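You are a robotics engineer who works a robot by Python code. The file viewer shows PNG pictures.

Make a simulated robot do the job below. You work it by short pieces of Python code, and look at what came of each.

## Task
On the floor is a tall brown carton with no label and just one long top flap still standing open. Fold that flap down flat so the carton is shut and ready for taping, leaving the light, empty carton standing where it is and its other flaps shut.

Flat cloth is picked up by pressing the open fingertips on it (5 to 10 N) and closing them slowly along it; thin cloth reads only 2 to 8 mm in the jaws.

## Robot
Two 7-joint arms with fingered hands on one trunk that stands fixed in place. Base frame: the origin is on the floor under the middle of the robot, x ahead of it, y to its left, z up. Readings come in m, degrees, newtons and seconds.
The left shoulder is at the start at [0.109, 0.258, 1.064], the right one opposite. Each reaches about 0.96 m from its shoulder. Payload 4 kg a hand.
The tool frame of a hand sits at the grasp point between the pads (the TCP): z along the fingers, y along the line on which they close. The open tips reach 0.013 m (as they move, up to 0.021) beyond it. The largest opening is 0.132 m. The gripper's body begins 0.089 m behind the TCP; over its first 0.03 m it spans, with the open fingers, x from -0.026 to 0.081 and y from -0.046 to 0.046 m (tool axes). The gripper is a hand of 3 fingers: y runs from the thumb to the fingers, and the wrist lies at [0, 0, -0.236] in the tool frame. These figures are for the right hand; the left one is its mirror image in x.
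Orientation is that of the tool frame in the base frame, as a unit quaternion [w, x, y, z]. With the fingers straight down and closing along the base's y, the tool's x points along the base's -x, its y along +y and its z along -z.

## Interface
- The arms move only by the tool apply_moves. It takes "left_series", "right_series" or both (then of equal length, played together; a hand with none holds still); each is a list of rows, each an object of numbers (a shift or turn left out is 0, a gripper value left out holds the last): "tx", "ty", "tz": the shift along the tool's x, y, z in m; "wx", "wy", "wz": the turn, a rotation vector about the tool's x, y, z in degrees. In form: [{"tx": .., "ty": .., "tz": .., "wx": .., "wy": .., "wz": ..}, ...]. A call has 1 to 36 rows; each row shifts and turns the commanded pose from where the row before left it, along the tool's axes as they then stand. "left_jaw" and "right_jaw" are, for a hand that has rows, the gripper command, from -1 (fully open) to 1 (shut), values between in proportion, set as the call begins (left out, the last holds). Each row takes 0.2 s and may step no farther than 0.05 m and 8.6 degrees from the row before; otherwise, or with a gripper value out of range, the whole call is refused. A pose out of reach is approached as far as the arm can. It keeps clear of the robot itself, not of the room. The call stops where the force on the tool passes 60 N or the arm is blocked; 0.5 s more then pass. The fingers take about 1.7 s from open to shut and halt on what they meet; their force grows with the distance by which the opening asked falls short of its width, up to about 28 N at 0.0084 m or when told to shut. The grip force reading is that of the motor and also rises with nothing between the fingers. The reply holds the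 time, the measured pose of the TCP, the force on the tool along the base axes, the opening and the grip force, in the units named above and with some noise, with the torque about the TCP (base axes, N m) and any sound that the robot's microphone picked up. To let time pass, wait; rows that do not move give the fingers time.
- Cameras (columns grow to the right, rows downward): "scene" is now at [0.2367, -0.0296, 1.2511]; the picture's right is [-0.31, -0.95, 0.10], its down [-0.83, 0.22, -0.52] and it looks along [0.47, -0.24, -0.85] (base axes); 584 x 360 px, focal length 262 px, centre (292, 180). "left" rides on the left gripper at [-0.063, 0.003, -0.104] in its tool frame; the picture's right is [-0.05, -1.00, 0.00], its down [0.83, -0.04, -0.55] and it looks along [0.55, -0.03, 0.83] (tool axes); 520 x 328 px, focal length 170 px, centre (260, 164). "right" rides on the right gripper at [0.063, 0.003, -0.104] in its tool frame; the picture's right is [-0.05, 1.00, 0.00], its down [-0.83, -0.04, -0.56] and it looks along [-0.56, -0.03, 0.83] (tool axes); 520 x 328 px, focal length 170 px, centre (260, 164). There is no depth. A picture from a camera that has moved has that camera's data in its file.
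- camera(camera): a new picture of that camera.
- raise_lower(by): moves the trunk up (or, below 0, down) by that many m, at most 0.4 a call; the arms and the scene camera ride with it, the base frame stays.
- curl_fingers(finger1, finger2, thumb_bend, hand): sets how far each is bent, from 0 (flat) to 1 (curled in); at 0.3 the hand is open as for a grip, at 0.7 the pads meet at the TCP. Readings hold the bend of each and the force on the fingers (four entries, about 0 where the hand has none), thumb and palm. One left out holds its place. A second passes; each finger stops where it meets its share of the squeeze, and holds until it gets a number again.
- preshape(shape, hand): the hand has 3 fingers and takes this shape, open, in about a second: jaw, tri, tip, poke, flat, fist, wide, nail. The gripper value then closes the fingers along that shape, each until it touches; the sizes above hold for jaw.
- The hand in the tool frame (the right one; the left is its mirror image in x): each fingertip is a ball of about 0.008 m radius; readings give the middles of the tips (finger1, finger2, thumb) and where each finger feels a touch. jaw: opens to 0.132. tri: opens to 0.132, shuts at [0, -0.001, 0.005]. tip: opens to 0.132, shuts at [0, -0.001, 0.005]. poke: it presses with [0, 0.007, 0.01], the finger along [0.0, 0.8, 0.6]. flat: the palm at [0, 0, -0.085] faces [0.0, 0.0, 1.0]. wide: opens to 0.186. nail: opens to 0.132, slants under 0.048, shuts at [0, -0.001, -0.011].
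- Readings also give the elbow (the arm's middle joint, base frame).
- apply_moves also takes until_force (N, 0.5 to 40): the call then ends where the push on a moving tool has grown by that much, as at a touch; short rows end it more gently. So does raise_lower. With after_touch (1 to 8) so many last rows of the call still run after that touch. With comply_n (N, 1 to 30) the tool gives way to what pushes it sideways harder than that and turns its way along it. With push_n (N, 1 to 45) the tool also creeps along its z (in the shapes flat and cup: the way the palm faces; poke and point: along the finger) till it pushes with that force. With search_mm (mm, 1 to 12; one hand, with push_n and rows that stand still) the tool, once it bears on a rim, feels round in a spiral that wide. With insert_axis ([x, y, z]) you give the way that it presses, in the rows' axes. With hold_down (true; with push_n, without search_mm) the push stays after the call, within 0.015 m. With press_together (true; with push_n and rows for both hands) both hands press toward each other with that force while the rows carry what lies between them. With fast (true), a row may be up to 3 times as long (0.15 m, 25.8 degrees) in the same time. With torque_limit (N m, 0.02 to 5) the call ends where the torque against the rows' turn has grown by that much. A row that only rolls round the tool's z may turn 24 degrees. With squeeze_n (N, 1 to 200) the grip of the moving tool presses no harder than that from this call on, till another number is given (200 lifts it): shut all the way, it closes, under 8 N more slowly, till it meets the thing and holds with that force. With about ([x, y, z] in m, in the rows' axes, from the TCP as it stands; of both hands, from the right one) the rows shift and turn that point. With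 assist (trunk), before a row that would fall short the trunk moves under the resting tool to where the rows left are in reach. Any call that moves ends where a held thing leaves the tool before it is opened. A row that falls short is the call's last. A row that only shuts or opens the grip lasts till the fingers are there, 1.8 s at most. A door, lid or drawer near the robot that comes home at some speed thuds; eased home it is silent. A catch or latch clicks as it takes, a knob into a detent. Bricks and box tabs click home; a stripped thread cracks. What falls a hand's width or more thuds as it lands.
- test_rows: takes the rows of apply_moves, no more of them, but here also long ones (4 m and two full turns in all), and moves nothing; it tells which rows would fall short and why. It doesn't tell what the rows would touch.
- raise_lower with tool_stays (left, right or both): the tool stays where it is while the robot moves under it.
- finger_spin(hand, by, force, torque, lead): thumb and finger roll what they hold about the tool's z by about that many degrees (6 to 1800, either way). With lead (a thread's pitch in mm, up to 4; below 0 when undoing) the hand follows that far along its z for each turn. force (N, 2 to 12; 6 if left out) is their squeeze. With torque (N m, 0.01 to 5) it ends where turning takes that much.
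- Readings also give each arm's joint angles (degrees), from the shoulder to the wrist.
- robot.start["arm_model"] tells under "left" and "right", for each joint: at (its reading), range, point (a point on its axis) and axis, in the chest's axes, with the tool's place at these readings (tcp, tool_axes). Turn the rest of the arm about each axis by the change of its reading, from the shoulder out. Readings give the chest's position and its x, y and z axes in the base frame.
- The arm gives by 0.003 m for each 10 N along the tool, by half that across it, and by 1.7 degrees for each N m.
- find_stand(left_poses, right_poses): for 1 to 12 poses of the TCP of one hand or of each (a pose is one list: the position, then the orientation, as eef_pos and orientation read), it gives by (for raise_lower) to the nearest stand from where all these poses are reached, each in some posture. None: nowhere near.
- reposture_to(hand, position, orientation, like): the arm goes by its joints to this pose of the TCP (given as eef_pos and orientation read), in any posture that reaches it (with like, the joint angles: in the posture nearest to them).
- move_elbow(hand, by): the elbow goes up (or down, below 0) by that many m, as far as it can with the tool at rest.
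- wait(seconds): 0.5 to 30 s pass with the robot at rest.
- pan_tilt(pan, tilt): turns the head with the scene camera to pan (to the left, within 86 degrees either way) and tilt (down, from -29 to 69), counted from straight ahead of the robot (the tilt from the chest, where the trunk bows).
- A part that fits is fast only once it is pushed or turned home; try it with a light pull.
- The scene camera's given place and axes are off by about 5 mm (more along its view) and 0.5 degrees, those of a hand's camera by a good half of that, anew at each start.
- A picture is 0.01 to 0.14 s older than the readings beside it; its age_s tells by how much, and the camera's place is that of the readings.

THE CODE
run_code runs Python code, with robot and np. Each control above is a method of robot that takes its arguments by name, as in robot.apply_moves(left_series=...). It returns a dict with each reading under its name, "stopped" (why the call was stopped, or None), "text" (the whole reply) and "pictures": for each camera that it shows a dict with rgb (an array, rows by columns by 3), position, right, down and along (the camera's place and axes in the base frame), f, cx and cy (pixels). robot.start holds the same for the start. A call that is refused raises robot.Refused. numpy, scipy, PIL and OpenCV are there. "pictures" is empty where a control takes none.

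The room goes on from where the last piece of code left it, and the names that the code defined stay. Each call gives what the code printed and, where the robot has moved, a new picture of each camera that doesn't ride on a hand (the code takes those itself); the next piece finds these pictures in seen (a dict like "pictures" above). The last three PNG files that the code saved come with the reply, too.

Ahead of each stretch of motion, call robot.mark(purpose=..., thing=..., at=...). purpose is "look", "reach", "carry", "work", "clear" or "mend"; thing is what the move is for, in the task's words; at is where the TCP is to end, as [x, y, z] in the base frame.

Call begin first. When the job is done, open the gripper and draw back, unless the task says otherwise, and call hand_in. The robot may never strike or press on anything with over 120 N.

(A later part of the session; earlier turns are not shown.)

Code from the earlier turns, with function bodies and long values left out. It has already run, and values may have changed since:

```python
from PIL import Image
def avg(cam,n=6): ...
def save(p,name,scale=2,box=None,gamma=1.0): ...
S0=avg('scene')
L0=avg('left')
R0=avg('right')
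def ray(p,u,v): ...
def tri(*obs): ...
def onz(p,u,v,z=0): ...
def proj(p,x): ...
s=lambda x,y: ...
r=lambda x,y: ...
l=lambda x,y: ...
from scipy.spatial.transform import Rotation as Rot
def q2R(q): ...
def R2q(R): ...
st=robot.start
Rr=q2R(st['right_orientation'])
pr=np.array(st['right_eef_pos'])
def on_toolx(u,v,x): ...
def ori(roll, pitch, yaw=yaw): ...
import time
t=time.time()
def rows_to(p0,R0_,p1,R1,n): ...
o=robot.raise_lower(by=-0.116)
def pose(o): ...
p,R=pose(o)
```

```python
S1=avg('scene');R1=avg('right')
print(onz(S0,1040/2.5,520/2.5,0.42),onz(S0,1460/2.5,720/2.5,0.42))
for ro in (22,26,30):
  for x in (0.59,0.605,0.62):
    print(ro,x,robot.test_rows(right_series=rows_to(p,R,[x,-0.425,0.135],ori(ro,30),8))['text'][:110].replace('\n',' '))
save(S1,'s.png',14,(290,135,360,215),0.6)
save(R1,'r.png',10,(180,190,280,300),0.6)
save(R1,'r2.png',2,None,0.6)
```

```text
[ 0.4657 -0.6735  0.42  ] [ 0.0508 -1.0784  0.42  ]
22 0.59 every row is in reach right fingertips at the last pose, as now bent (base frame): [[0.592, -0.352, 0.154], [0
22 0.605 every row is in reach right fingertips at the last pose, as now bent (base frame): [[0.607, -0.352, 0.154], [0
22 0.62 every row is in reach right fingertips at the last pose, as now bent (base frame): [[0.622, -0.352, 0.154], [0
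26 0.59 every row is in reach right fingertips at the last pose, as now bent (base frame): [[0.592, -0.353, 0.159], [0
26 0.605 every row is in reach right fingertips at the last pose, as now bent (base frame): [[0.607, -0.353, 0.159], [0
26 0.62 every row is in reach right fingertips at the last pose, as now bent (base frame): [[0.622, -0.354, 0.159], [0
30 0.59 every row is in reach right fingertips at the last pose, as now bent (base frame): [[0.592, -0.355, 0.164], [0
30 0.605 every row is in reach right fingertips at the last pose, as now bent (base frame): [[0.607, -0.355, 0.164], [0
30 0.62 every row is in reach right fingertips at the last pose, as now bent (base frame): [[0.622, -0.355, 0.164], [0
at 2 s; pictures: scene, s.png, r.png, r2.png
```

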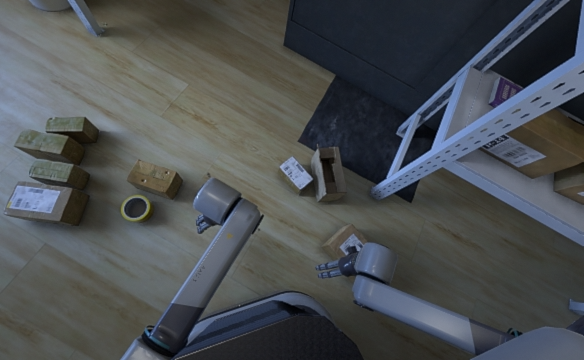

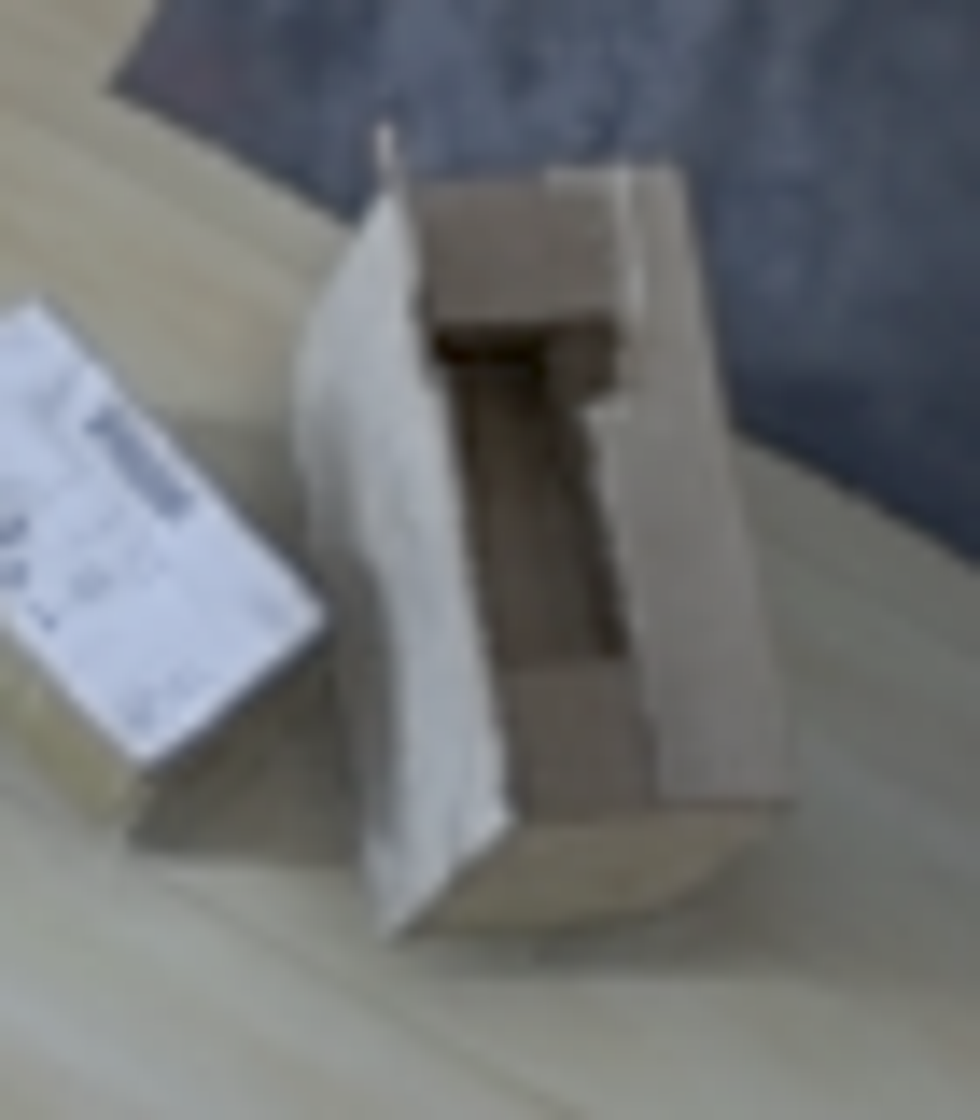

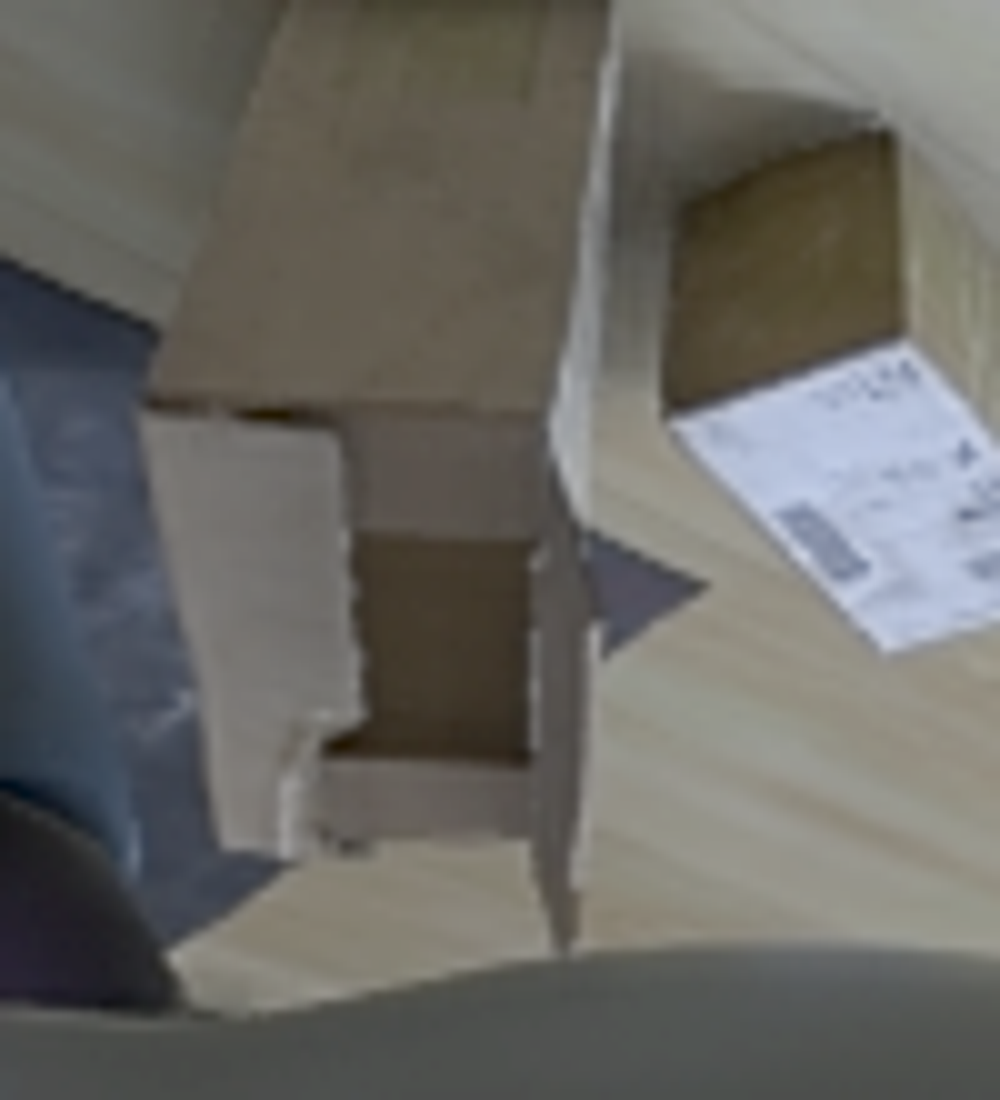

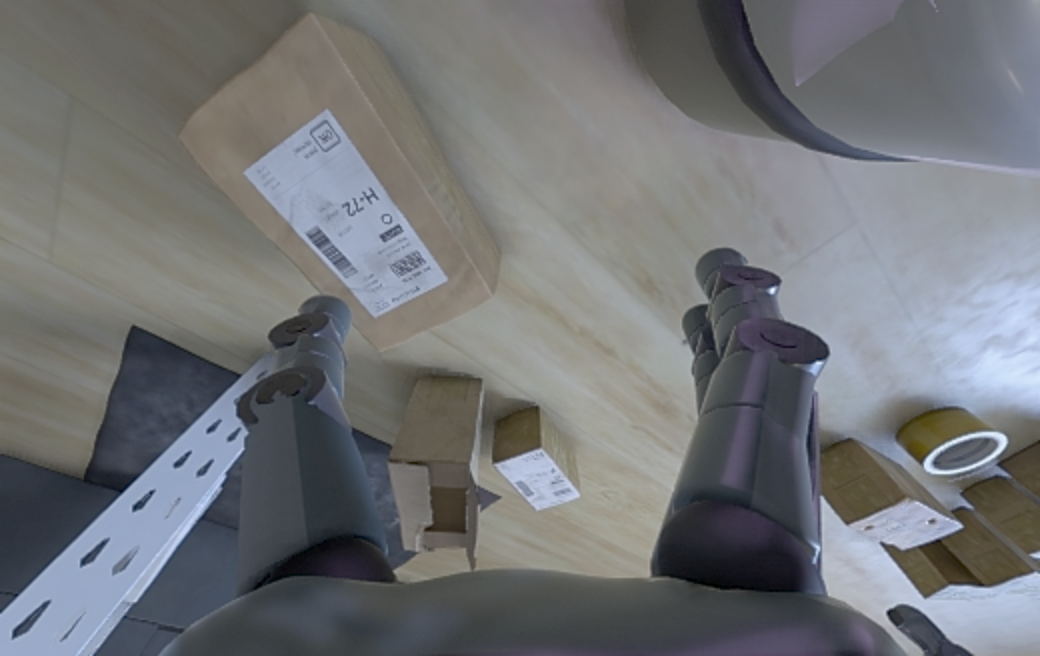

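```python
for pi in (10,15,20,25):
  for x in (0.575,0.59,0.605):
    print(pi,x,robot.test_rows(right_series=rows_to(p,R,[x,-0.425,0.135],ori(22,pi),8))['text'][:90].replace('\n',' '))
def path_rows(p0,R0_,poses):
    rows=[];p=np.array(p0,float);R=R0_
    for q,Q in poses:
        t=R.T@(np.array(q)-p);w=np.degrees(Rot.from_matrix(R.T@Q).as_rotvec())
        rows.append(dict(tx=float(t[0]),ty=float(t[1]),tz=float(t[2]),wx=float(w[0]),wy=float(w[1]),wz=float(w[2])))
        p=np.array(q,float);R=Q
    return rows
def ease(p0,R0_,p1,R1,n):
    rv=Rot.from_matrix(R0_.T@R1).as_rotvec();out=[]
    for i in range(1,n+1):
        s=i/n;s=0.5*s+0.5*(3*s*s-2*s**3)
        out.append((np.array(p0)+s*(np.array(p1)-p0),R0_@Rot.from_rotvec(rv*s).as_matrix()))
    return out
cp=np.array([0.56,-0.42,0.235]);cR=ori(22,24)
rows=path_rows(p,R,ease(p,R,cp,cR,10))
print(robot.test_rows(right_series=rows)['text'])
robot.mark(purpose='reach',thing='open long flap of the carton',at=cp.tolist())
o=robot.apply_moves(right_series=rows,squeeze_n=8)
print(o['text'])
R2=avg('right');S2=avg('scene')
save(R2,'r.png',3,None,0.6)
```

```text
10 0.575 every row is in reach right fingertips at the last pose, as now bent (base frame): [[0.574
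10 0.59 every row is in reach right fingertips at the last pose, as now bent (base frame): [[0.589
10 0.605 every row is in reach right fingertips at the last pose, as now bent (base frame): [[0.604
15 0.575 every row is in reach right fingertips at the last pose, as now bent (base frame): [[0.575
15 0.59 every row is in reach right fingertips at the last pose, as now bent (base frame): [[0.59,
15 0.605 every row is in reach right fingertips at the last pose, as now bent (base frame): [[0.605
20 0.575 every row is in reach right fingertips at the last pose, as now bent (base frame): [[0.575
20 0.59 every row is in reach right fingertips at the last pose, as now bent (base frame): [[0.59,
20 0.605 every row is in reach right fingertips at the last pose, as now bent (base frame): [[0.605
25 0.575 every row is in reach right fingertips at the last pose, as now bent (base frame): [[0.576
25 0.59 every row is in reach right fingertips at the last pose, as now bent (base frame): [[0.591
25 0.605 every row is in reach right fingertips at the last pose, as now bent (base frame): [[0.606
every row is in reach
right fingertips at the last pose, as now bent (base frame): [[0.561, -0.347, 0.255], [0.582, -0.354, 0.264], [0.55, -0.487, 0.204]]
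time: 4.9
left_eef_pos: [0.4884, -0.0011, 0.2805]
left_orientation: [-0.001, -0.001, 1.0, 0.001]
left_ft_force: [0.2, -0.2, -0.5]
left_ft_torque: [-0.03, -0.01, 0.0]
left_grip_width: 0.1317
left_grasp_force: 0.0
left_shape: jaw
left_bend: [0.3, 0.3, 0.3]
left_finger forces: [0.0, 0.0, 0.1, 0.0, 0.1, 0.0]
left_fingertips: [[-0.0124, 0.0747, 0.0047], [0.0125, 0.0742, 0.0048], [0.0, -0.0754, 0.0039]]
left_joint angles: [28.1, -2.9, -45.4, 87.2, -4.2, -87.1, 135.6]
left_elbow: [0.1807, 0.2196, 0.569]
right_eef_pos: [0.5586, -0.4181, 0.2372]
right_orientation: [0.217, 0.112, 0.954, 0.172]
right_ft_force: [-0.4, 0.7, 0.1]
right_ft_torque: [0.0, -0.01, 0.0]
right_grip_width: 0.1317
right_grasp_force: 0.0
right_shape: jaw
right_bend: [0.3, 0.3, 0.3]
right_finger forces: [0.0, 0.0, 0.0, 0.0, 0.0, 0.1]
right_fingertips: [[0.0114, 0.0735, 0.0046], [-0.0116, 0.074, 0.0045], [-0.0006, -0.0747, 0.0037]]
right_joint angles: [17.6, 51.0, -29.1, 90.4, 53.7, -24.2, -64.0]
right_elbow: [0.1509, -0.5106, 0.6803]
right joints allow a turn about the tool's z of: [310.0, -240.0]
trunk travel left (down, up): [0.0, 0.462]
chest position: [0.1474, -0.0014, 0.9275]
chest axes: [[0.8555, 0.001, -0.5178], [0.0, 1.0, 0.0019], [0.5178, -0.0016, 0.8555]]
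head pan, tilt: [-18.9, 41.8]
at 5 s; pictures: scene, r.png
```

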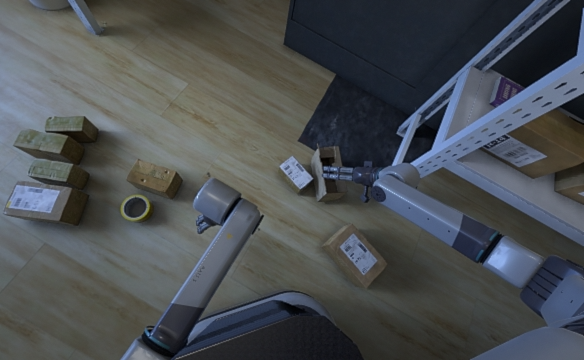

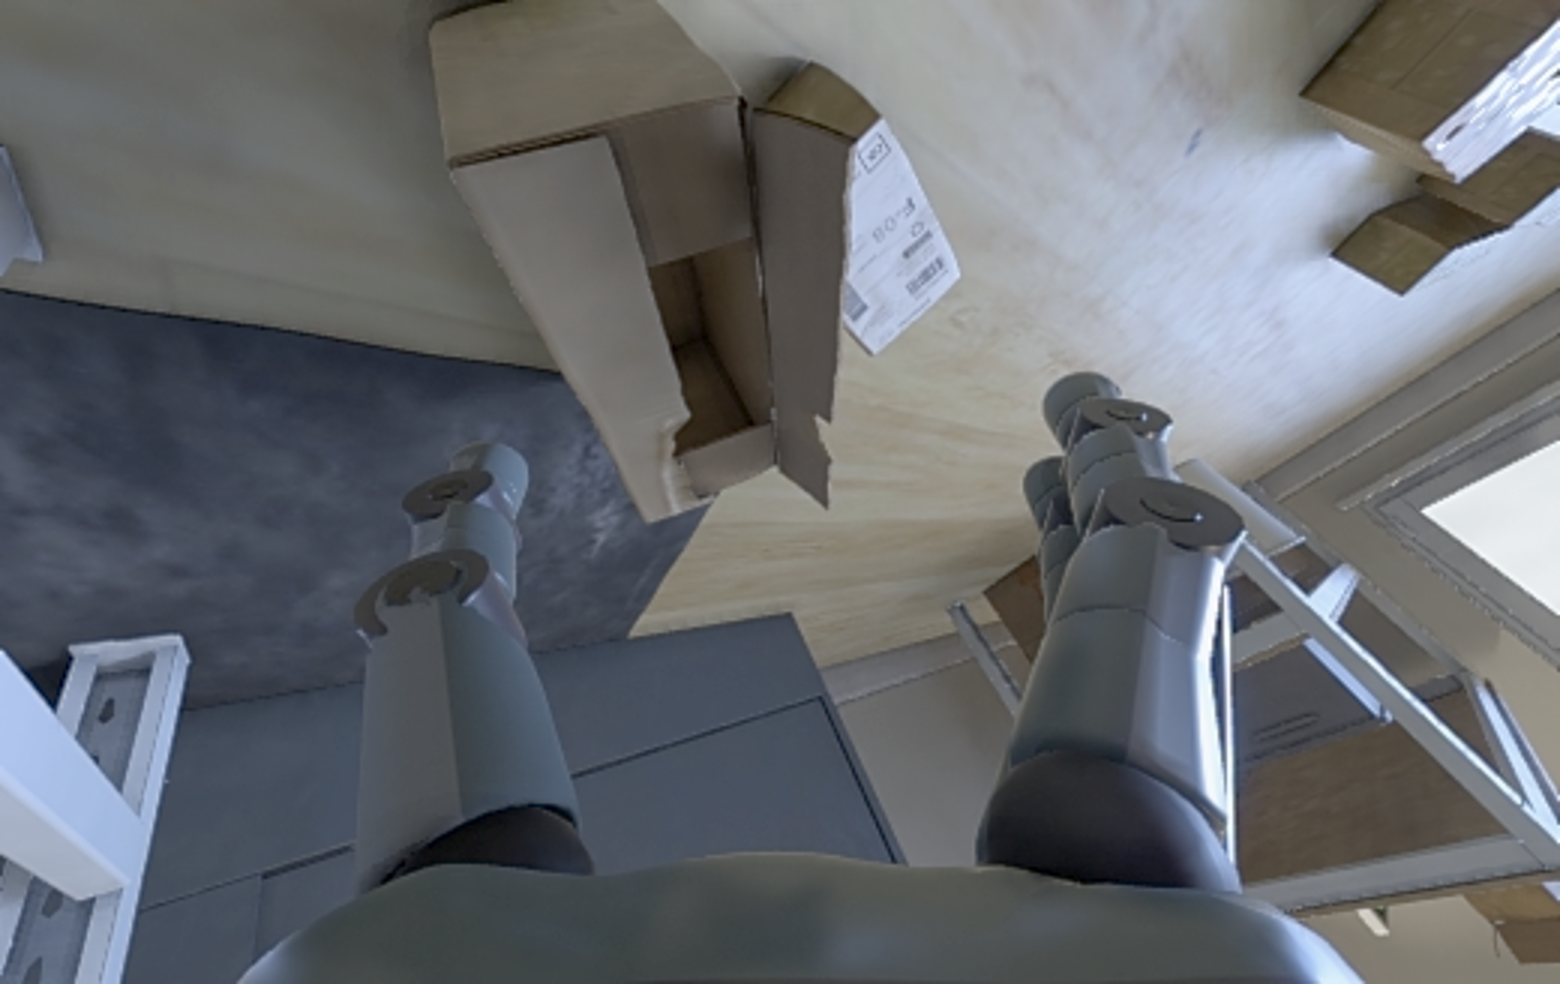

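```python
r2=lambda x,y:(R2,x/3,y/3)
r1=lambda x,y:(R1,180+x/10,190+y/10)
s1=lambda x,y:(S1,290+x/14,135+y/14)
pts={
'near right top':[r(220,450),l(860,725),r1(142,405),r2(449,166)],
'near left top':[r(597,470),l(580,645),r1(548,415),r2(744,98)],
'flap near tip':[r(650,610),l(680,665),r1(590,545),r2(856,141)],
'far right top':[r(268,975),r1(222,848),r2(647,523)],
'far left top':[r(577,970),r1(530,838),r2(777,465)],
'flap far tip':[r(606,1115),r2(828,510)],
'shut flap near inner':[r(408,485),l(740,690),r1(338,432),r2(607,137)],
'shut flap notch':[r(418,812),r1(365,718),r2(690,413)],
'short flap near edge L':[r(585,608),r1(535,542),r2(752,238)],
'short flap far edge L':[r(575,882),r1(528,768),r2(770,425)],
}
P={}
for k,v in pts.items(): P[k],e=tri(*v);print(k,P[k],e)
for k in ('far right top','far left top','flap far tip'):
    print(k,tri(pts[k][-1],{'far right top':s1(678,165),'far left top':s1(410,188),'flap far tip':s1(383,122)}[k]), onz(*pts[k][-1],0.136))
print(o['right_eef_pos'],R2['position'])
save(R2,'r.png',7,(135,15,300,180),0.6)
```

```text
near right top [ 0.5111 -0.4602  0.1346] [0.0014, 0.0017, 0.0007, 0.0022]
near left top [ 0.5247 -0.3786  0.1315] [0.0007, 0.0017, 0.0019, 0.0022]
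flap near tip [ 0.5256 -0.3643  0.168 ] [0.0038, 0.0029, 0.0084, 0.0053]
far right top [ 0.7083 -0.4918  0.1318] [0.001, 0.0007, 0.0013]
far left top [ 0.7164 -0.4079  0.1282] [0.0009, 0.0008, 0.0005]
flap far tip [ 0.7116 -0.3944  0.1734] [0.0009, 0.0009]
shut flap near inner [ 0.518  -0.4196  0.1384] [0.0026, 0.0022, 0.0015, 0.0021]
shut flap notch [ 0.6374 -0.4379  0.134 ] [0.0011, 0.0004, 0.0013]
short flap near edge L [ 0.5705 -0.3869  0.13  ] [0.0004, 0.0001, 0.0004]
short flap far edge L [ 0.6786 -0.4035  0.1274] [0.0007, 0.0005, 0.0003]
far right top (array([ 0.6939, -0.4907,  0.1418]), [0.0016, 0.0016]) [ 0.7012 -0.4913  0.136 ]
far left top (array([ 0.7039, -0.4106,  0.1386]), [0.0022, 0.0022]) [ 0.7054 -0.4087  0.136 ]
flap far tip (array([ 0.711 , -0.3954,  0.1752]), [0.0009, 0.0009]) [ 0.7886 -0.3849  0.136 ]
[0.5586, -0.4181, 0.2372] [ 0.4547 -0.427   0.3023]
at 5 s; pictures: r.png
```

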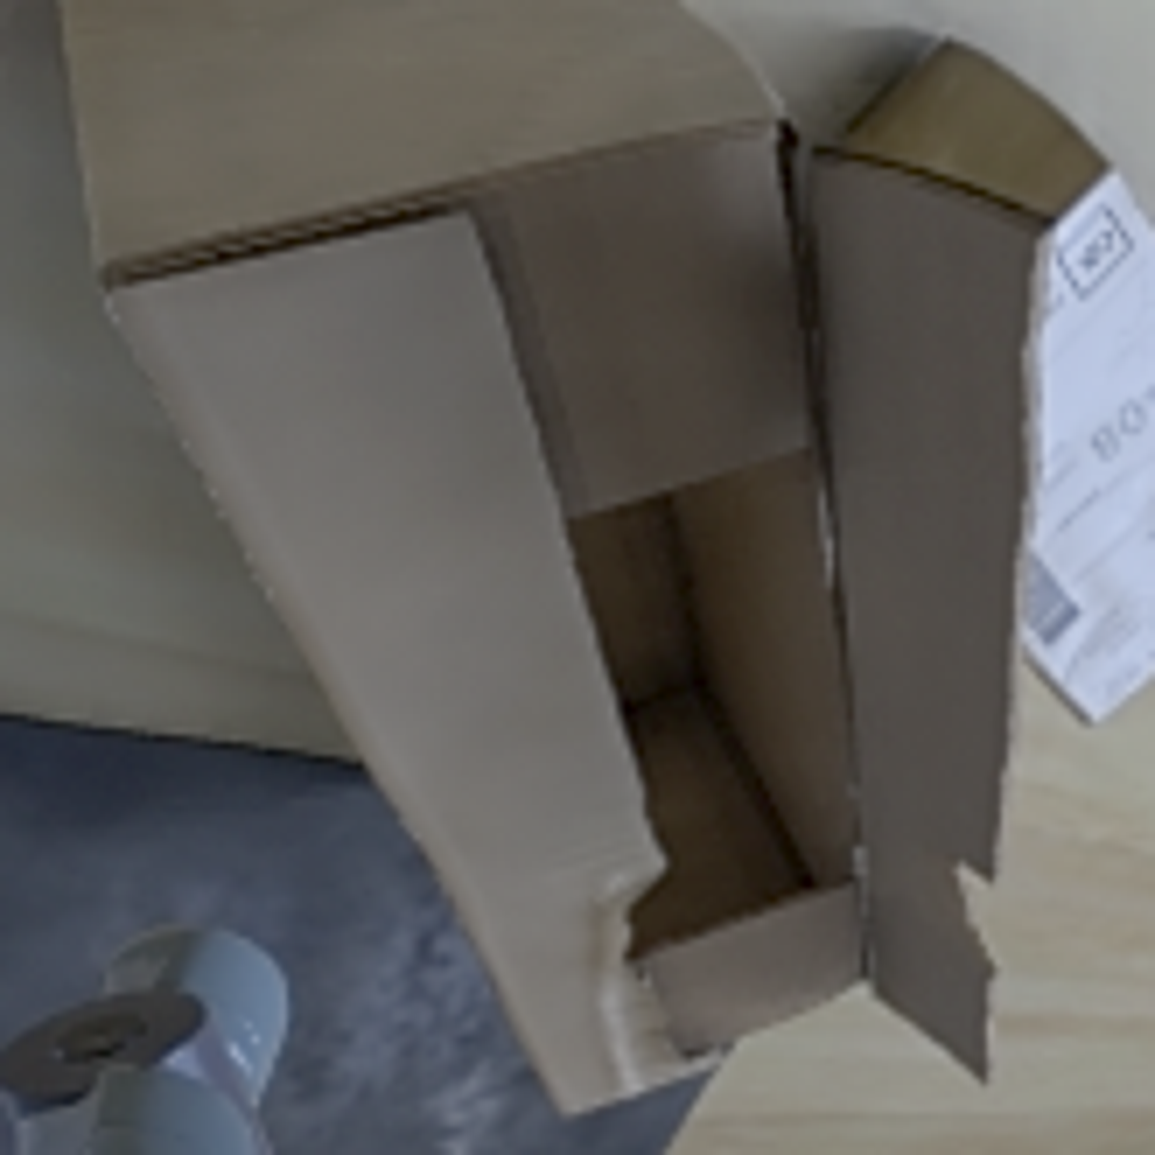

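```python
yaw=np.radians(-9.1)
O=np.array([0.5247,-0.3786,0]);A=np.array([np.cos(yaw),np.sin(yaw),0]);U=np.array([-np.sin(yaw),np.cos(yaw),0]);Z=np.array([0,0,1.])
C=np.stack([A,U,Z],1)
def toC(x): return (C.T@(np.array(x)-O)).round(4)
def frC(c): return O+C@np.array(c)
def tips(o):
    p,R=pose(o);return [toC(p+R@np.array(t)) for t in o['right_fingertips']]
def brief(o):
    print('stopped',o['stopped'],'t',o['time'],'tcp',o['right_eef_pos'],'F',o['right_ft_force'],'bend',o['right_bend'],'ff',o['right_finger forces'],'grip',o['right_grasp_force'])
    print(' tips tool',o['right_fingertips'],'\n tips carton',[t.tolist() for t in tips(o)])
for k,v in P.items(): print(k,toC(v))
robot.mark(purpose='reach',thing='open long flap of the carton',at=[0.60,-0.41,0.16])
o=robot.curl_fingers(finger1=0.45,finger2=0.45,thumb_bend=0.2,hand='right')
brief(o)
R3=avg('right',3);save(R3,'r.png',2.5,None,0.6)
```

```text
near right top [-0.0005 -0.0827  0.1346]
near left top [0.     0.     0.1315]
flap near tip [-0.0014  0.0143  0.168 ]
far right top [ 0.1992 -0.0827  0.1318]
far left top [0.1939 0.0014 0.1282]
flap far tip [0.187  0.014  0.1734]
shut flap near inner [-1.000e-04 -4.150e-02  1.384e-01]
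shut flap notch [ 0.1207 -0.0407  0.134 ]
short flap near edge L [ 0.0465 -0.001   0.13  ]
short flap far edge L [ 0.1559 -0.0002  0.1274]
stopped None t 6.2 tcp [0.5589, -0.4182, 0.2372] F [0.4, 1.3, -0.6] bend [0.34, 0.34, 0.25] ff [0.0, 0.0, 0.1, 0.1, 0.0, 0.1] grip 0.1
 tips tool [[0.0122, 0.0679, 0.0059], [-0.0115, 0.0684, 0.0057], [-0.0001, -0.085, -0.0006]] 
 tips carton [[0.0307, 0.033, 0.2532], [0.0523, 0.03, 0.2625], [0.0405, -0.1126, 0.2057]]
at 6 s; pictures: scene, r.png
```

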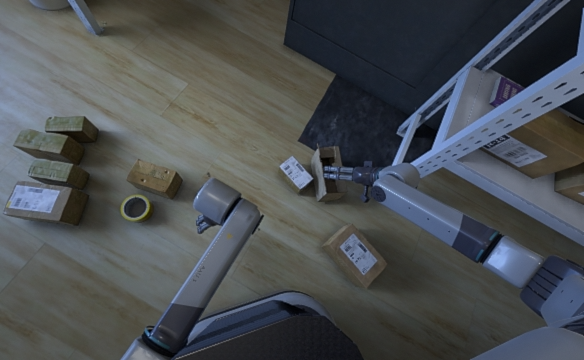

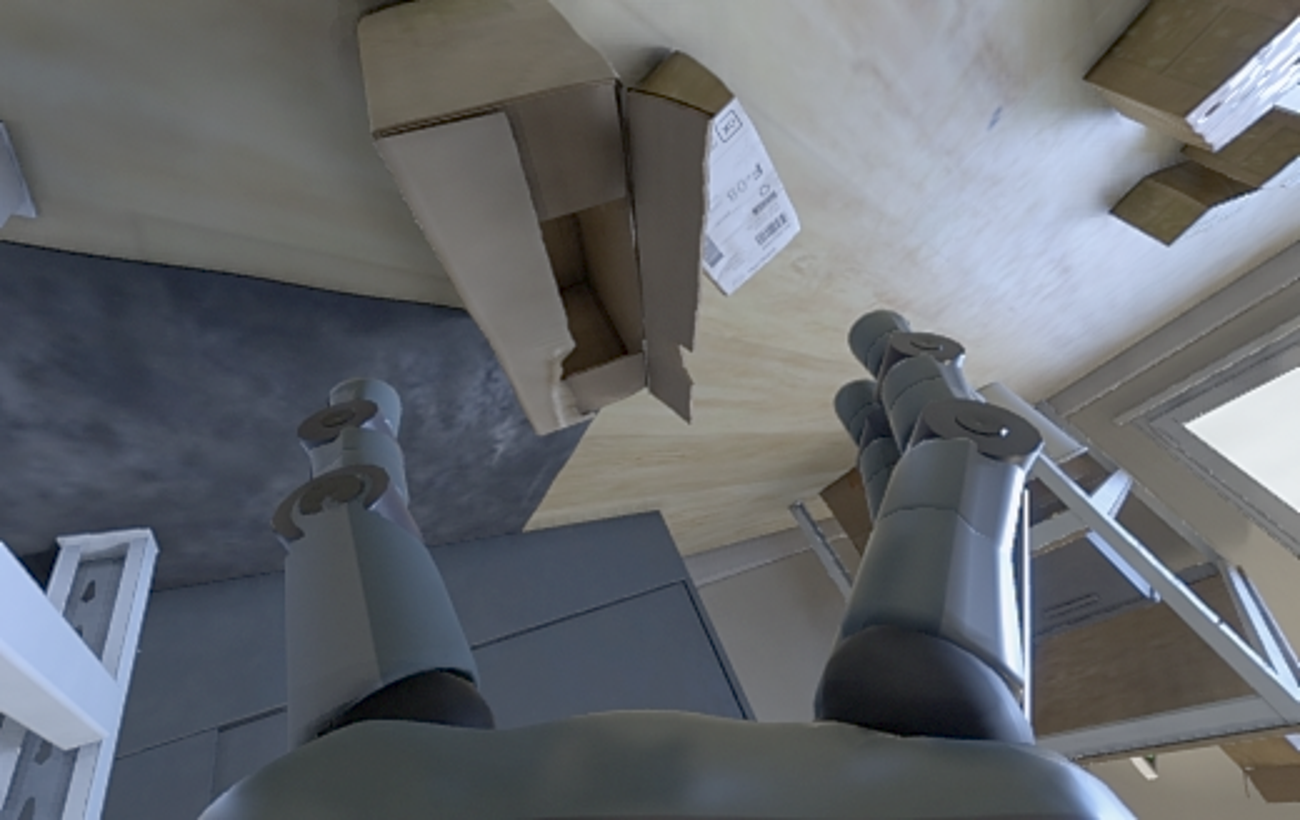

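```python
print(o['text'])
c=robot.camera(camera='right');print(c['text'])
print(c.keys())
```

```text
time: 6.2
left_eef_pos: [0.4885, -0.0013, 0.2805]
left_orientation: [-0.001, -0.001, 1.0, 0.001]
left_ft_force: [-0.8, -0.3, 0.2]
left_mean force: [0.05, -0.01, 0.2]
left_ft_torque: [0.0, 0.01, 0.04]
left_grip_width: 0.1317
left_grasp_force: 0.0
left_shape: jaw
left_bend: [0.3, 0.3, 0.3]
left_finger forces: [0.0, 0.0, 0.0, 0.0, 0.0, 0.0]
left_fingertips: [[-0.0124, 0.0747, 0.0047], [0.0125, 0.0742, 0.0048], [0.0, -0.0754, 0.0039]]
left_joint angles: [28.1, -2.9, -45.4, 87.2, -4.2, -87.1, 135.6]
left_elbow: [0.1807, 0.2196, 0.569]
right_eef_pos: [0.5589, -0.4182, 0.2372]
right_orientation: [0.217, 0.112, 0.954, 0.172]
right_ft_force: [0.4, 1.3, -0.6]
right_mean force: [0.16, -0.11, -0.09]
right_ft_torque: [-0.02, -0.01, -0.05]
right_grip_width: 0.1384
right_grasp_force: 0.1
right_shape: fingers
right_bend: [0.34, 0.34, 0.25]
right_finger forces: [0.0, 0.0, 0.1, 0.1, 0.0, 0.1]
right_fingertips: [[0.0122, 0.0679, 0.0059], [-0.0115, 0.0684, 0.0057], [-0.0001, -0.085, -0.0006]]
right_joint angles: [17.6, 51.0, -29.1, 90.3, 53.7, -24.2, -64.0]
right_elbow: [0.1509, -0.5106, 0.6803]
trunk travel left (down, up): [0.0, 0.462]
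chest position: [0.1475, -0.0015, 0.9275]
chest axes: [[0.8554, 0.001, -0.5179], [0.0, 1.0, 0.0019], [0.5179, -0.0016, 0.8554]]
head pan, tilt: [-18.9, 41.8]
taken
dict_keys(['stopped', 'text', 'taken', 'pictures'])
at 6 s; pictures: none, as the robot has not moved
```

```python
R4=avg('right',3)
d=np.abs(R4['rgb'].astype(int)-R3['rgb'].astype(int)).sum(2);print(d.max(),(d>40).sum())
th=np.array(o['right_fingertips'][2]);f1=np.array(o['right_fingertips'][0]);f2=np.array(o['right_fingertips'][1])
for ro,pi in ((22,16),(24,16)):
    Rw=ori(ro,pi,yaw)
    tcp=frC([0.085,-0.094,0.126])-Rw@th
    print(ro,pi,tcp.round(4),[toC(tcp+Rw@t).tolist() for t in (f1,f2,th)])
    for y,z in ((0.04,0.013),(0.026,0.011),(0.008,0.005),(-0.007,-0.004)): print('   ',toC(tcp+Rw@np.array([0.012,y,z])),toC(tcp+Rw@np.array([-0.012,y,z])))
    print(robot.test_rows(right_series=rows_to(cp,cR,tcp,Rw,5))['text'][:60])
    print(robot.test_rows(right_series=rows_to(cp,cR,tcp+[0,-0.005,-0.035],Rw,5))['text'][:60])
```

```text
29 0
22 16 [ 0.6063 -0.4068  0.1573] [[0.075, 0.0514, 0.1743], [0.0977, 0.0493, 0.1808], [0.085, -0.094, 0.126]]
    [0.0771 0.028  0.1576] [0.1002 0.0256 0.1637]
    [0.0766 0.0143 0.1542] [0.0996 0.0119 0.1603]
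    [ 0.0749 -0.0045  0.1528] [ 0.098  -0.007   0.1589]
    [ 0.0724 -0.0217  0.1552] [ 0.0955 -0.0241  0.1613]
every row is in reach
right fingertips at the last pose, as 
every row is in reach
right fingertips at the last pose, as 
24 16 [ 0.6062 -0.408   0.16  ] [[0.075, 0.0496, 0.1794], [0.0977, 0.0473, 0.1857], [0.085, -0.094, 0.126]]
    [0.0771 0.0269 0.1619] [0.1002 0.0242 0.1679]
    [0.0766 0.0133 0.1579] [0.0996 0.0106 0.164 ]
    [ 0.0749 -0.0055  0.1559] [ 0.098  -0.0082  0.1619]
    [ 0.0724 -0.0227  0.1577] [ 0.0955 -0.0254  0.1637]
every row is in reach
right fingertips at the last pose, as 
every row is in reach
right fingertips at the last pose, as
at 6 s; pictures: scene
```

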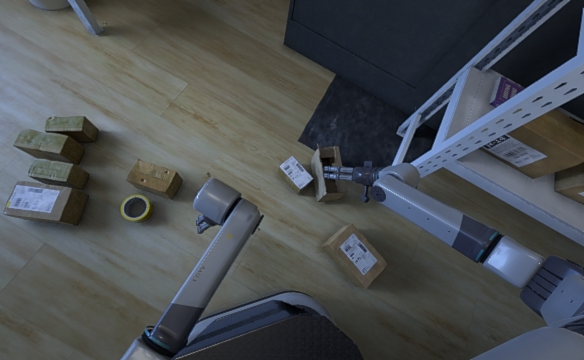

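```python
p,R=pose(o)
Rw=ori(24,16,yaw)
way=[([0.055,-0.108,0.190],0.35),([0.072,-0.104,0.168],0.75),([0.082,-0.101,0.147],1),([0.085,-0.099,0.133],1),([0.085,-0.0965,0.127],1),([0.085,-0.095,0.125],1)]
rv=Rot.from_matrix(R.T@Rw).as_rotvec()
poses=[]
for c,s_ in way:
    Q=R@Rot.from_rotvec(rv*s_).as_matrix();poses.append((frC(c)-Q@th,Q))
robot.mark(purpose='reach',thing='open long flap of the carton',at=poses[-1][0].round(3).tolist())
o=robot.apply_moves(right_series=path_rows(p,R,poses))
brief(o)
R5=avg('right',4);save(R5,'r.png',3,None,0.6)
```

```text
stopped None t 8.6 tcp [0.6054, -0.4104, 0.1556] F [0.2, -0.7, -0.6] bend [0.45, 0.45, 0.21] ff [0.1, 0.1, 0.1, 0.0, 0.0, 0.0] grip 0.0
 tips tool [[0.0118, 0.0498, 0.0058], [-0.0119, 0.0494, 0.0069], [0.0002, -0.0858, -0.0012]] 
 tips carton [[0.0751, 0.0305, 0.1678], [0.0982, 0.0278, 0.1726], [0.084, -0.0975, 0.1217]]
at 9 s; pictures: scene, r.png
```

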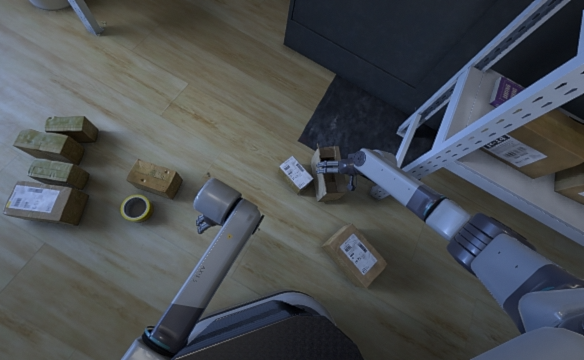

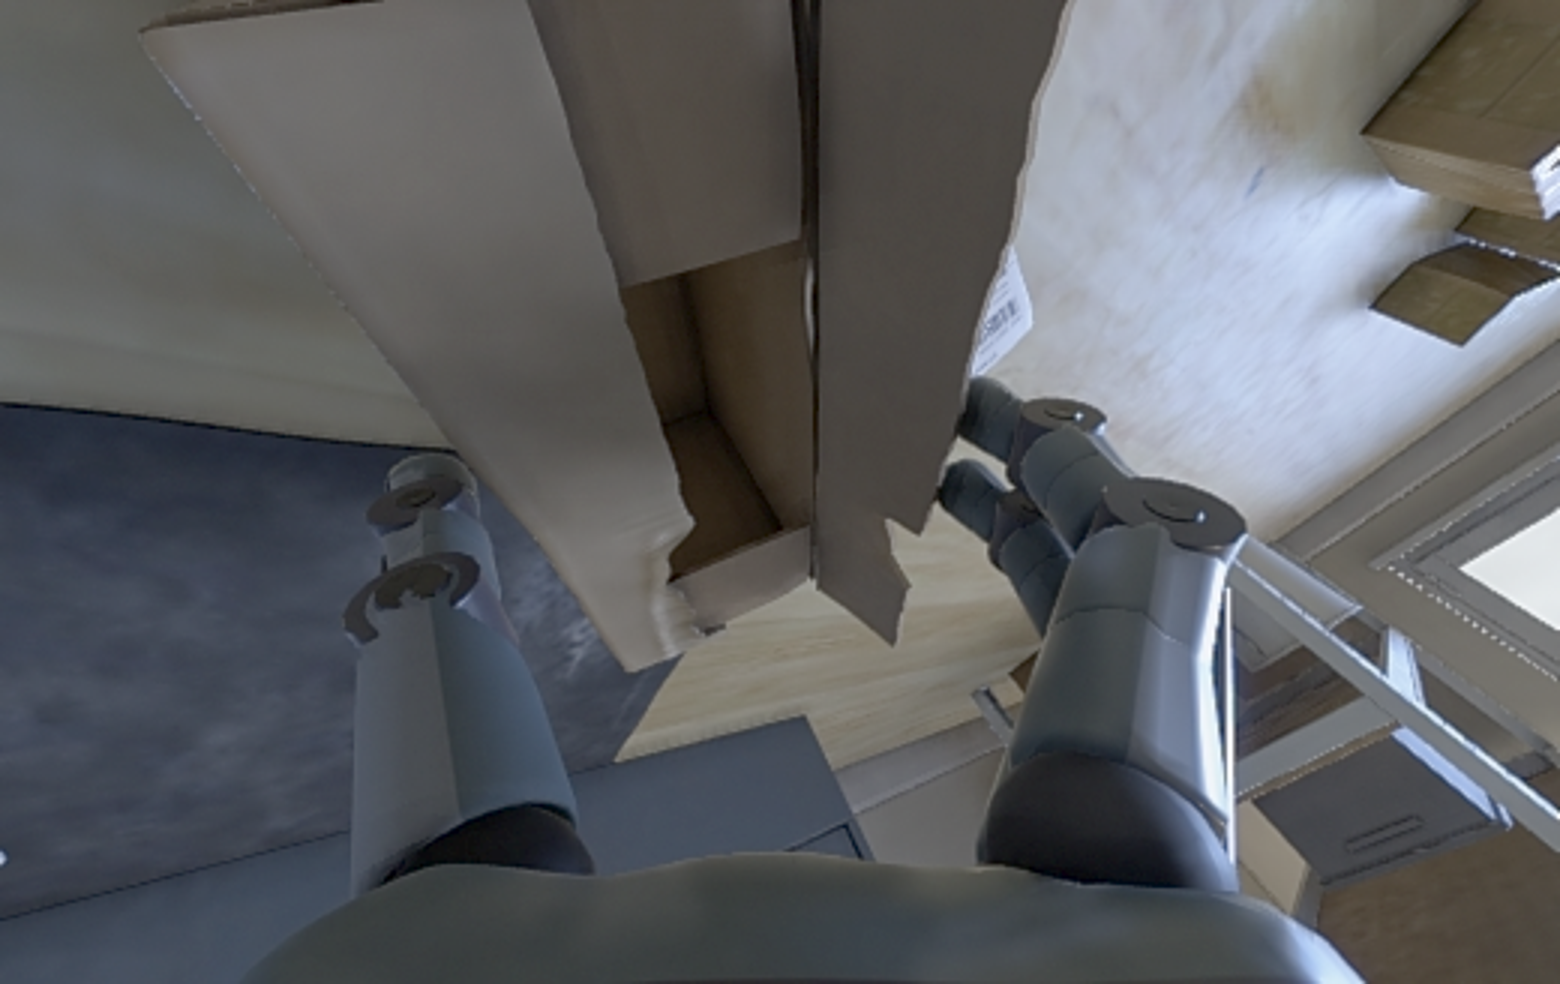

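```python
def overlay(pic,name,pts,scale=3,gamma=0.6,lines=()):
    import cv2
    a=(255*(pic['rgb']/255.)**gamma).astype(np.uint8)
    a=cv2.resize(a,None,fx=scale,fy=scale,interpolation=cv2.INTER_CUBIC)
    for x in pts:
        u,v=proj(pic,x)*scale;cv2.circle(a,(int(u),int(v)),4,(255,0,0),1)
    Image.fromarray(a).save(name)
r5=lambda x,y:(R5,x/3,y/3)
for k,ob in {'near right top':r5(140,34),'far right top':r5(627,673),'far left top':r5(815,583),'flap far tip':r5(894,646),'short flap near edge L':r5(803,238)}.items():
    x,e=tri(pts[k][-1],ob,pts[k][0]);print(k,toC(x),e)
p,R=pose(o)
robot.mark(purpose='work',thing='open long flap of the carton',at=(p+0.004*U+0.0045*Z).round(3).tolist())
o=robot.apply_moves(right_series=path_rows(p,R,[(p+0.004*U+0.0045*Z,R)]))
brief(o)
o=robot.curl_fingers(finger1=0.68,finger2=0.68,hand='right')
brief(o)
R6=avg('right',3);overlay(R6,'r.png',[P[k] for k in ('near right top','far right top','far left top','short flap near edge L')])
```

```text
near right top [ 0.0024 -0.0835  0.1321] [0.0014, 0.0003, 0.0012]
far right top [ 0.2022 -0.0834  0.1299] [0.001, 0.0007, 0.0011]
far left top [0.1872 0.0015 0.1336] [0.0017, 0.0018, 0.0017]
flap far tip [0.1829 0.0139 0.1755] [0.0016, 0.0011, 0.0007]
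short flap near edge L [ 0.0441 -0.0008  0.1329] [0.0015, 0.0012, 0.0004]
stopped None t 9.3 tcp [0.6059, -0.4063, 0.1612] F [-0.1, 0.0, 1.2] bend [0.45, 0.45, 0.27] ff [0.0, 0.0, 0.0, 0.0, 0.0, 0.0] grip 0.0
 tips tool [[0.0118, 0.0498, 0.0058], [-0.0119, 0.0494, 0.0069], [-0.0011, -0.0892, -0.0029]] 
 tips carton [[0.075, 0.0346, 0.1734], [0.098, 0.032, 0.1782], [0.0846, -0.0973, 0.1278]]
stopped None t 10.6 tcp [0.606, -0.4068, 0.1614] F [0.6, 0.1, -0.4] bend [0.54, 0.54, 0.31] ff [0.1, 0.2, 0.0, 0.0, 0.5, 0.1] grip 0.6
 tips tool [[0.0114, 0.0345, 0.0068], [-0.0124, 0.0343, 0.0072], [-0.0002, -0.0807, 0.003]] 
 tips carton [[0.0758, 0.0205, 0.1665], [0.0988, 0.0177, 0.1721], [0.0854, -0.0876, 0.1261]]
at 12 s; pictures: scene, r.png
```

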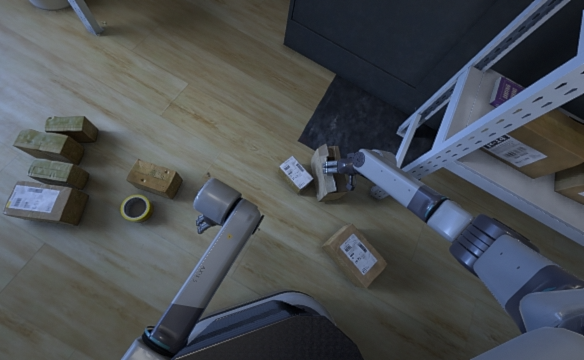

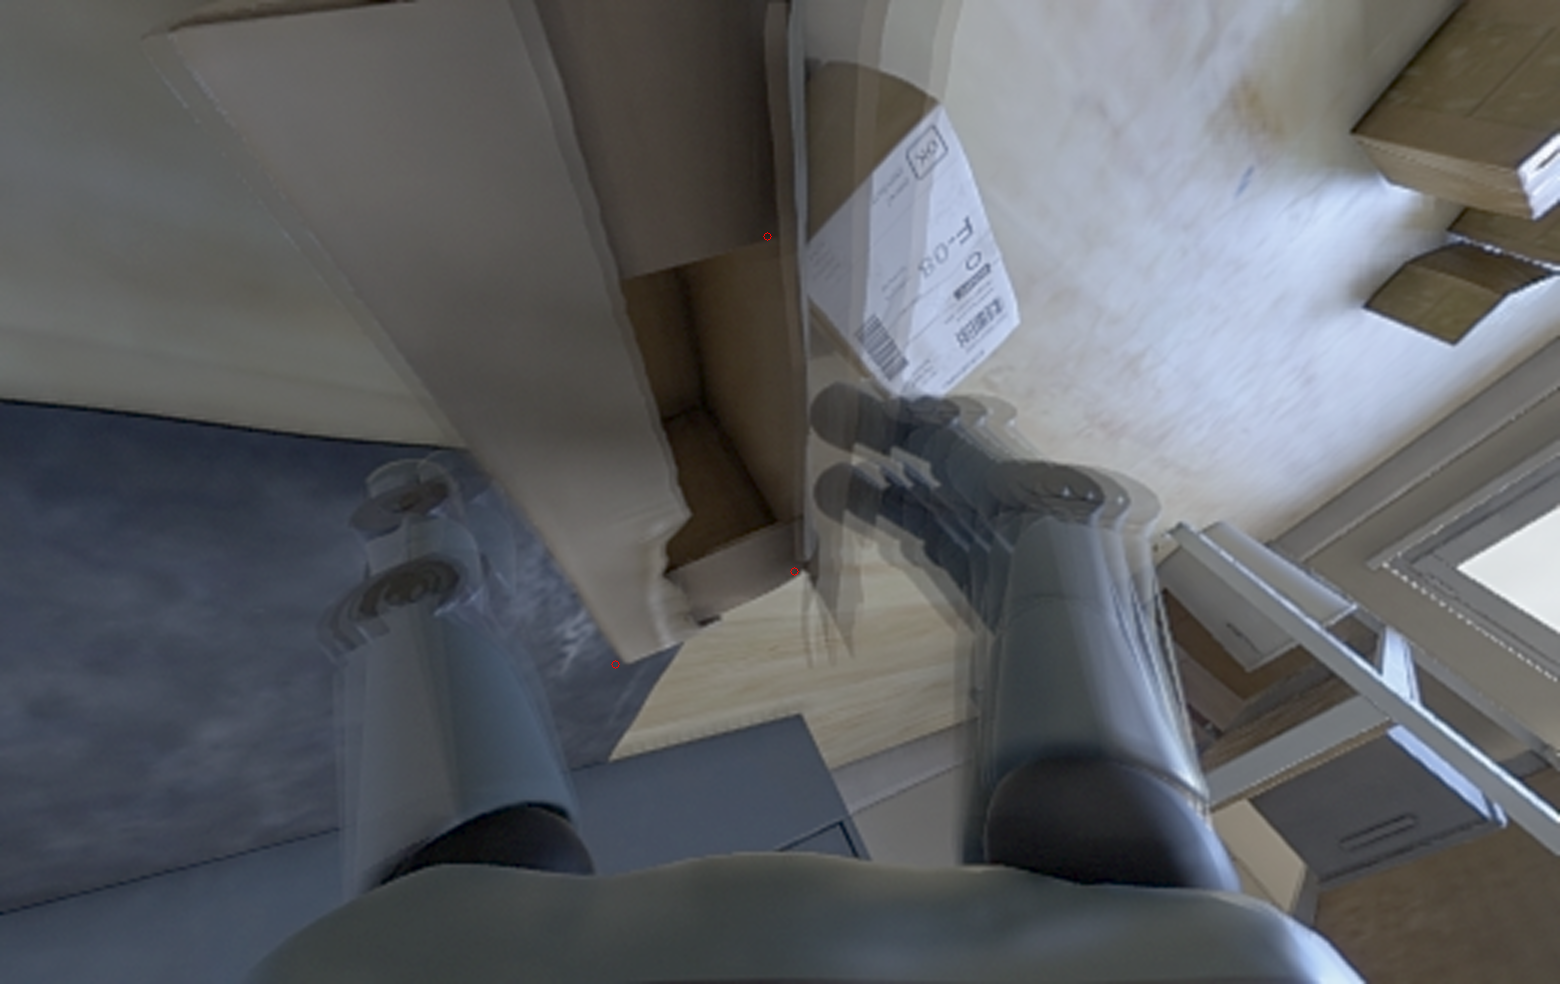

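```python
def snap(name='r.png',extra=()):
    pic=robot.camera(camera='right')['pictures']['right']
    overlay(pic,name,[P[k] for k in ('near right top','far right top','far left top','short flap near edge L')]+list(extra));return pic
o=robot.wait(seconds=0.5);brief(o)
R7=snap()
```

```text
stopped None t 13.0 tcp [0.6061, -0.4066, 0.1613] F [0.2, -0.1, 0.3] bend [0.68, 0.68, 0.21] ff [0.0, 0.1, 0.0, 0.0, 0.0, 0.0] grip 0.0
 tips tool [[0.0123, 0.0116, 0.0046], [-0.0124, 0.0107, 0.0052], [0.0002, -0.0893, -0.0028]] 
 tips carton [[0.0743, -0.001, 0.1589], [0.0982, -0.0044, 0.1642], [0.0834, -0.0974, 0.1274]]
at 13 s; pictures: scene, r.png
```

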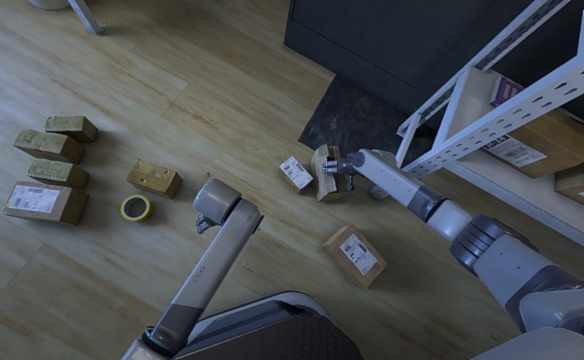

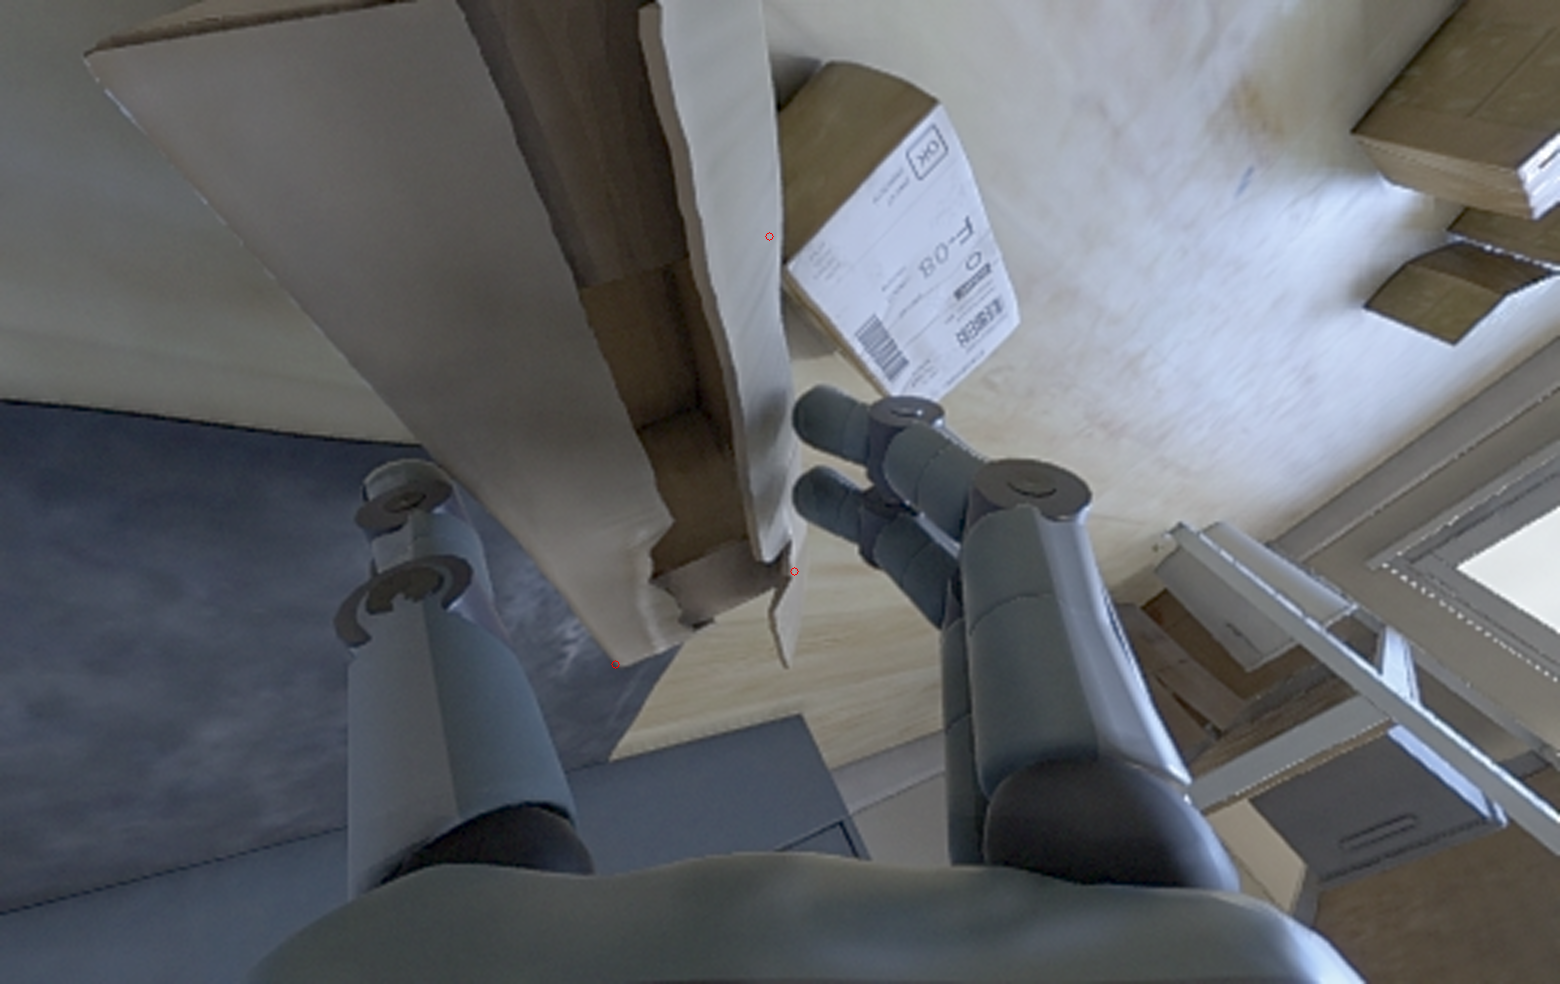

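```python
def on_a(pic,u,v,a):
    o_,d=ray(pic,u,v);return toC(o_+d*((a-(o_-O)@A)/(d@A)))
for nm,pic,nr,fr in (('R5',R5,(140,34),(627,673)),('R7',R7,(84,57),(618,669))):
    print(nm,toC(onz(pic,nr[0]/3,nr[1]/3,0.133)),toC(onz(pic,fr[0]/3,fr[1]/3,0.133)))
print('far tip',on_a(R7,787/3,668/3,0.186),'near tip',on_a(R7,645/3,5/3,0.0))
print('notch corner R5',on_a(R5,920/3,535/3,0.12),on_a(R7,763/3,562/3,0.12))
R8=snap()
save(R8,'r2.png',8,(200,90,330,240),0.6)
```

```text
R5 [ 0.0023 -0.0829  0.133 ] [ 0.1975 -0.0826  0.133 ]
R7 [ 0.005 -0.088  0.133] [ 0.2014 -0.0828  0.133 ]
far tip [ 0.186  -0.0215  0.1691] near tip [ 0.     -0.0371  0.203 ]
notch corner R5 [0.12   0.0191 0.1695] [ 0.12   -0.0229  0.1626]
at 13 s; pictures: r.png, r2.png
```

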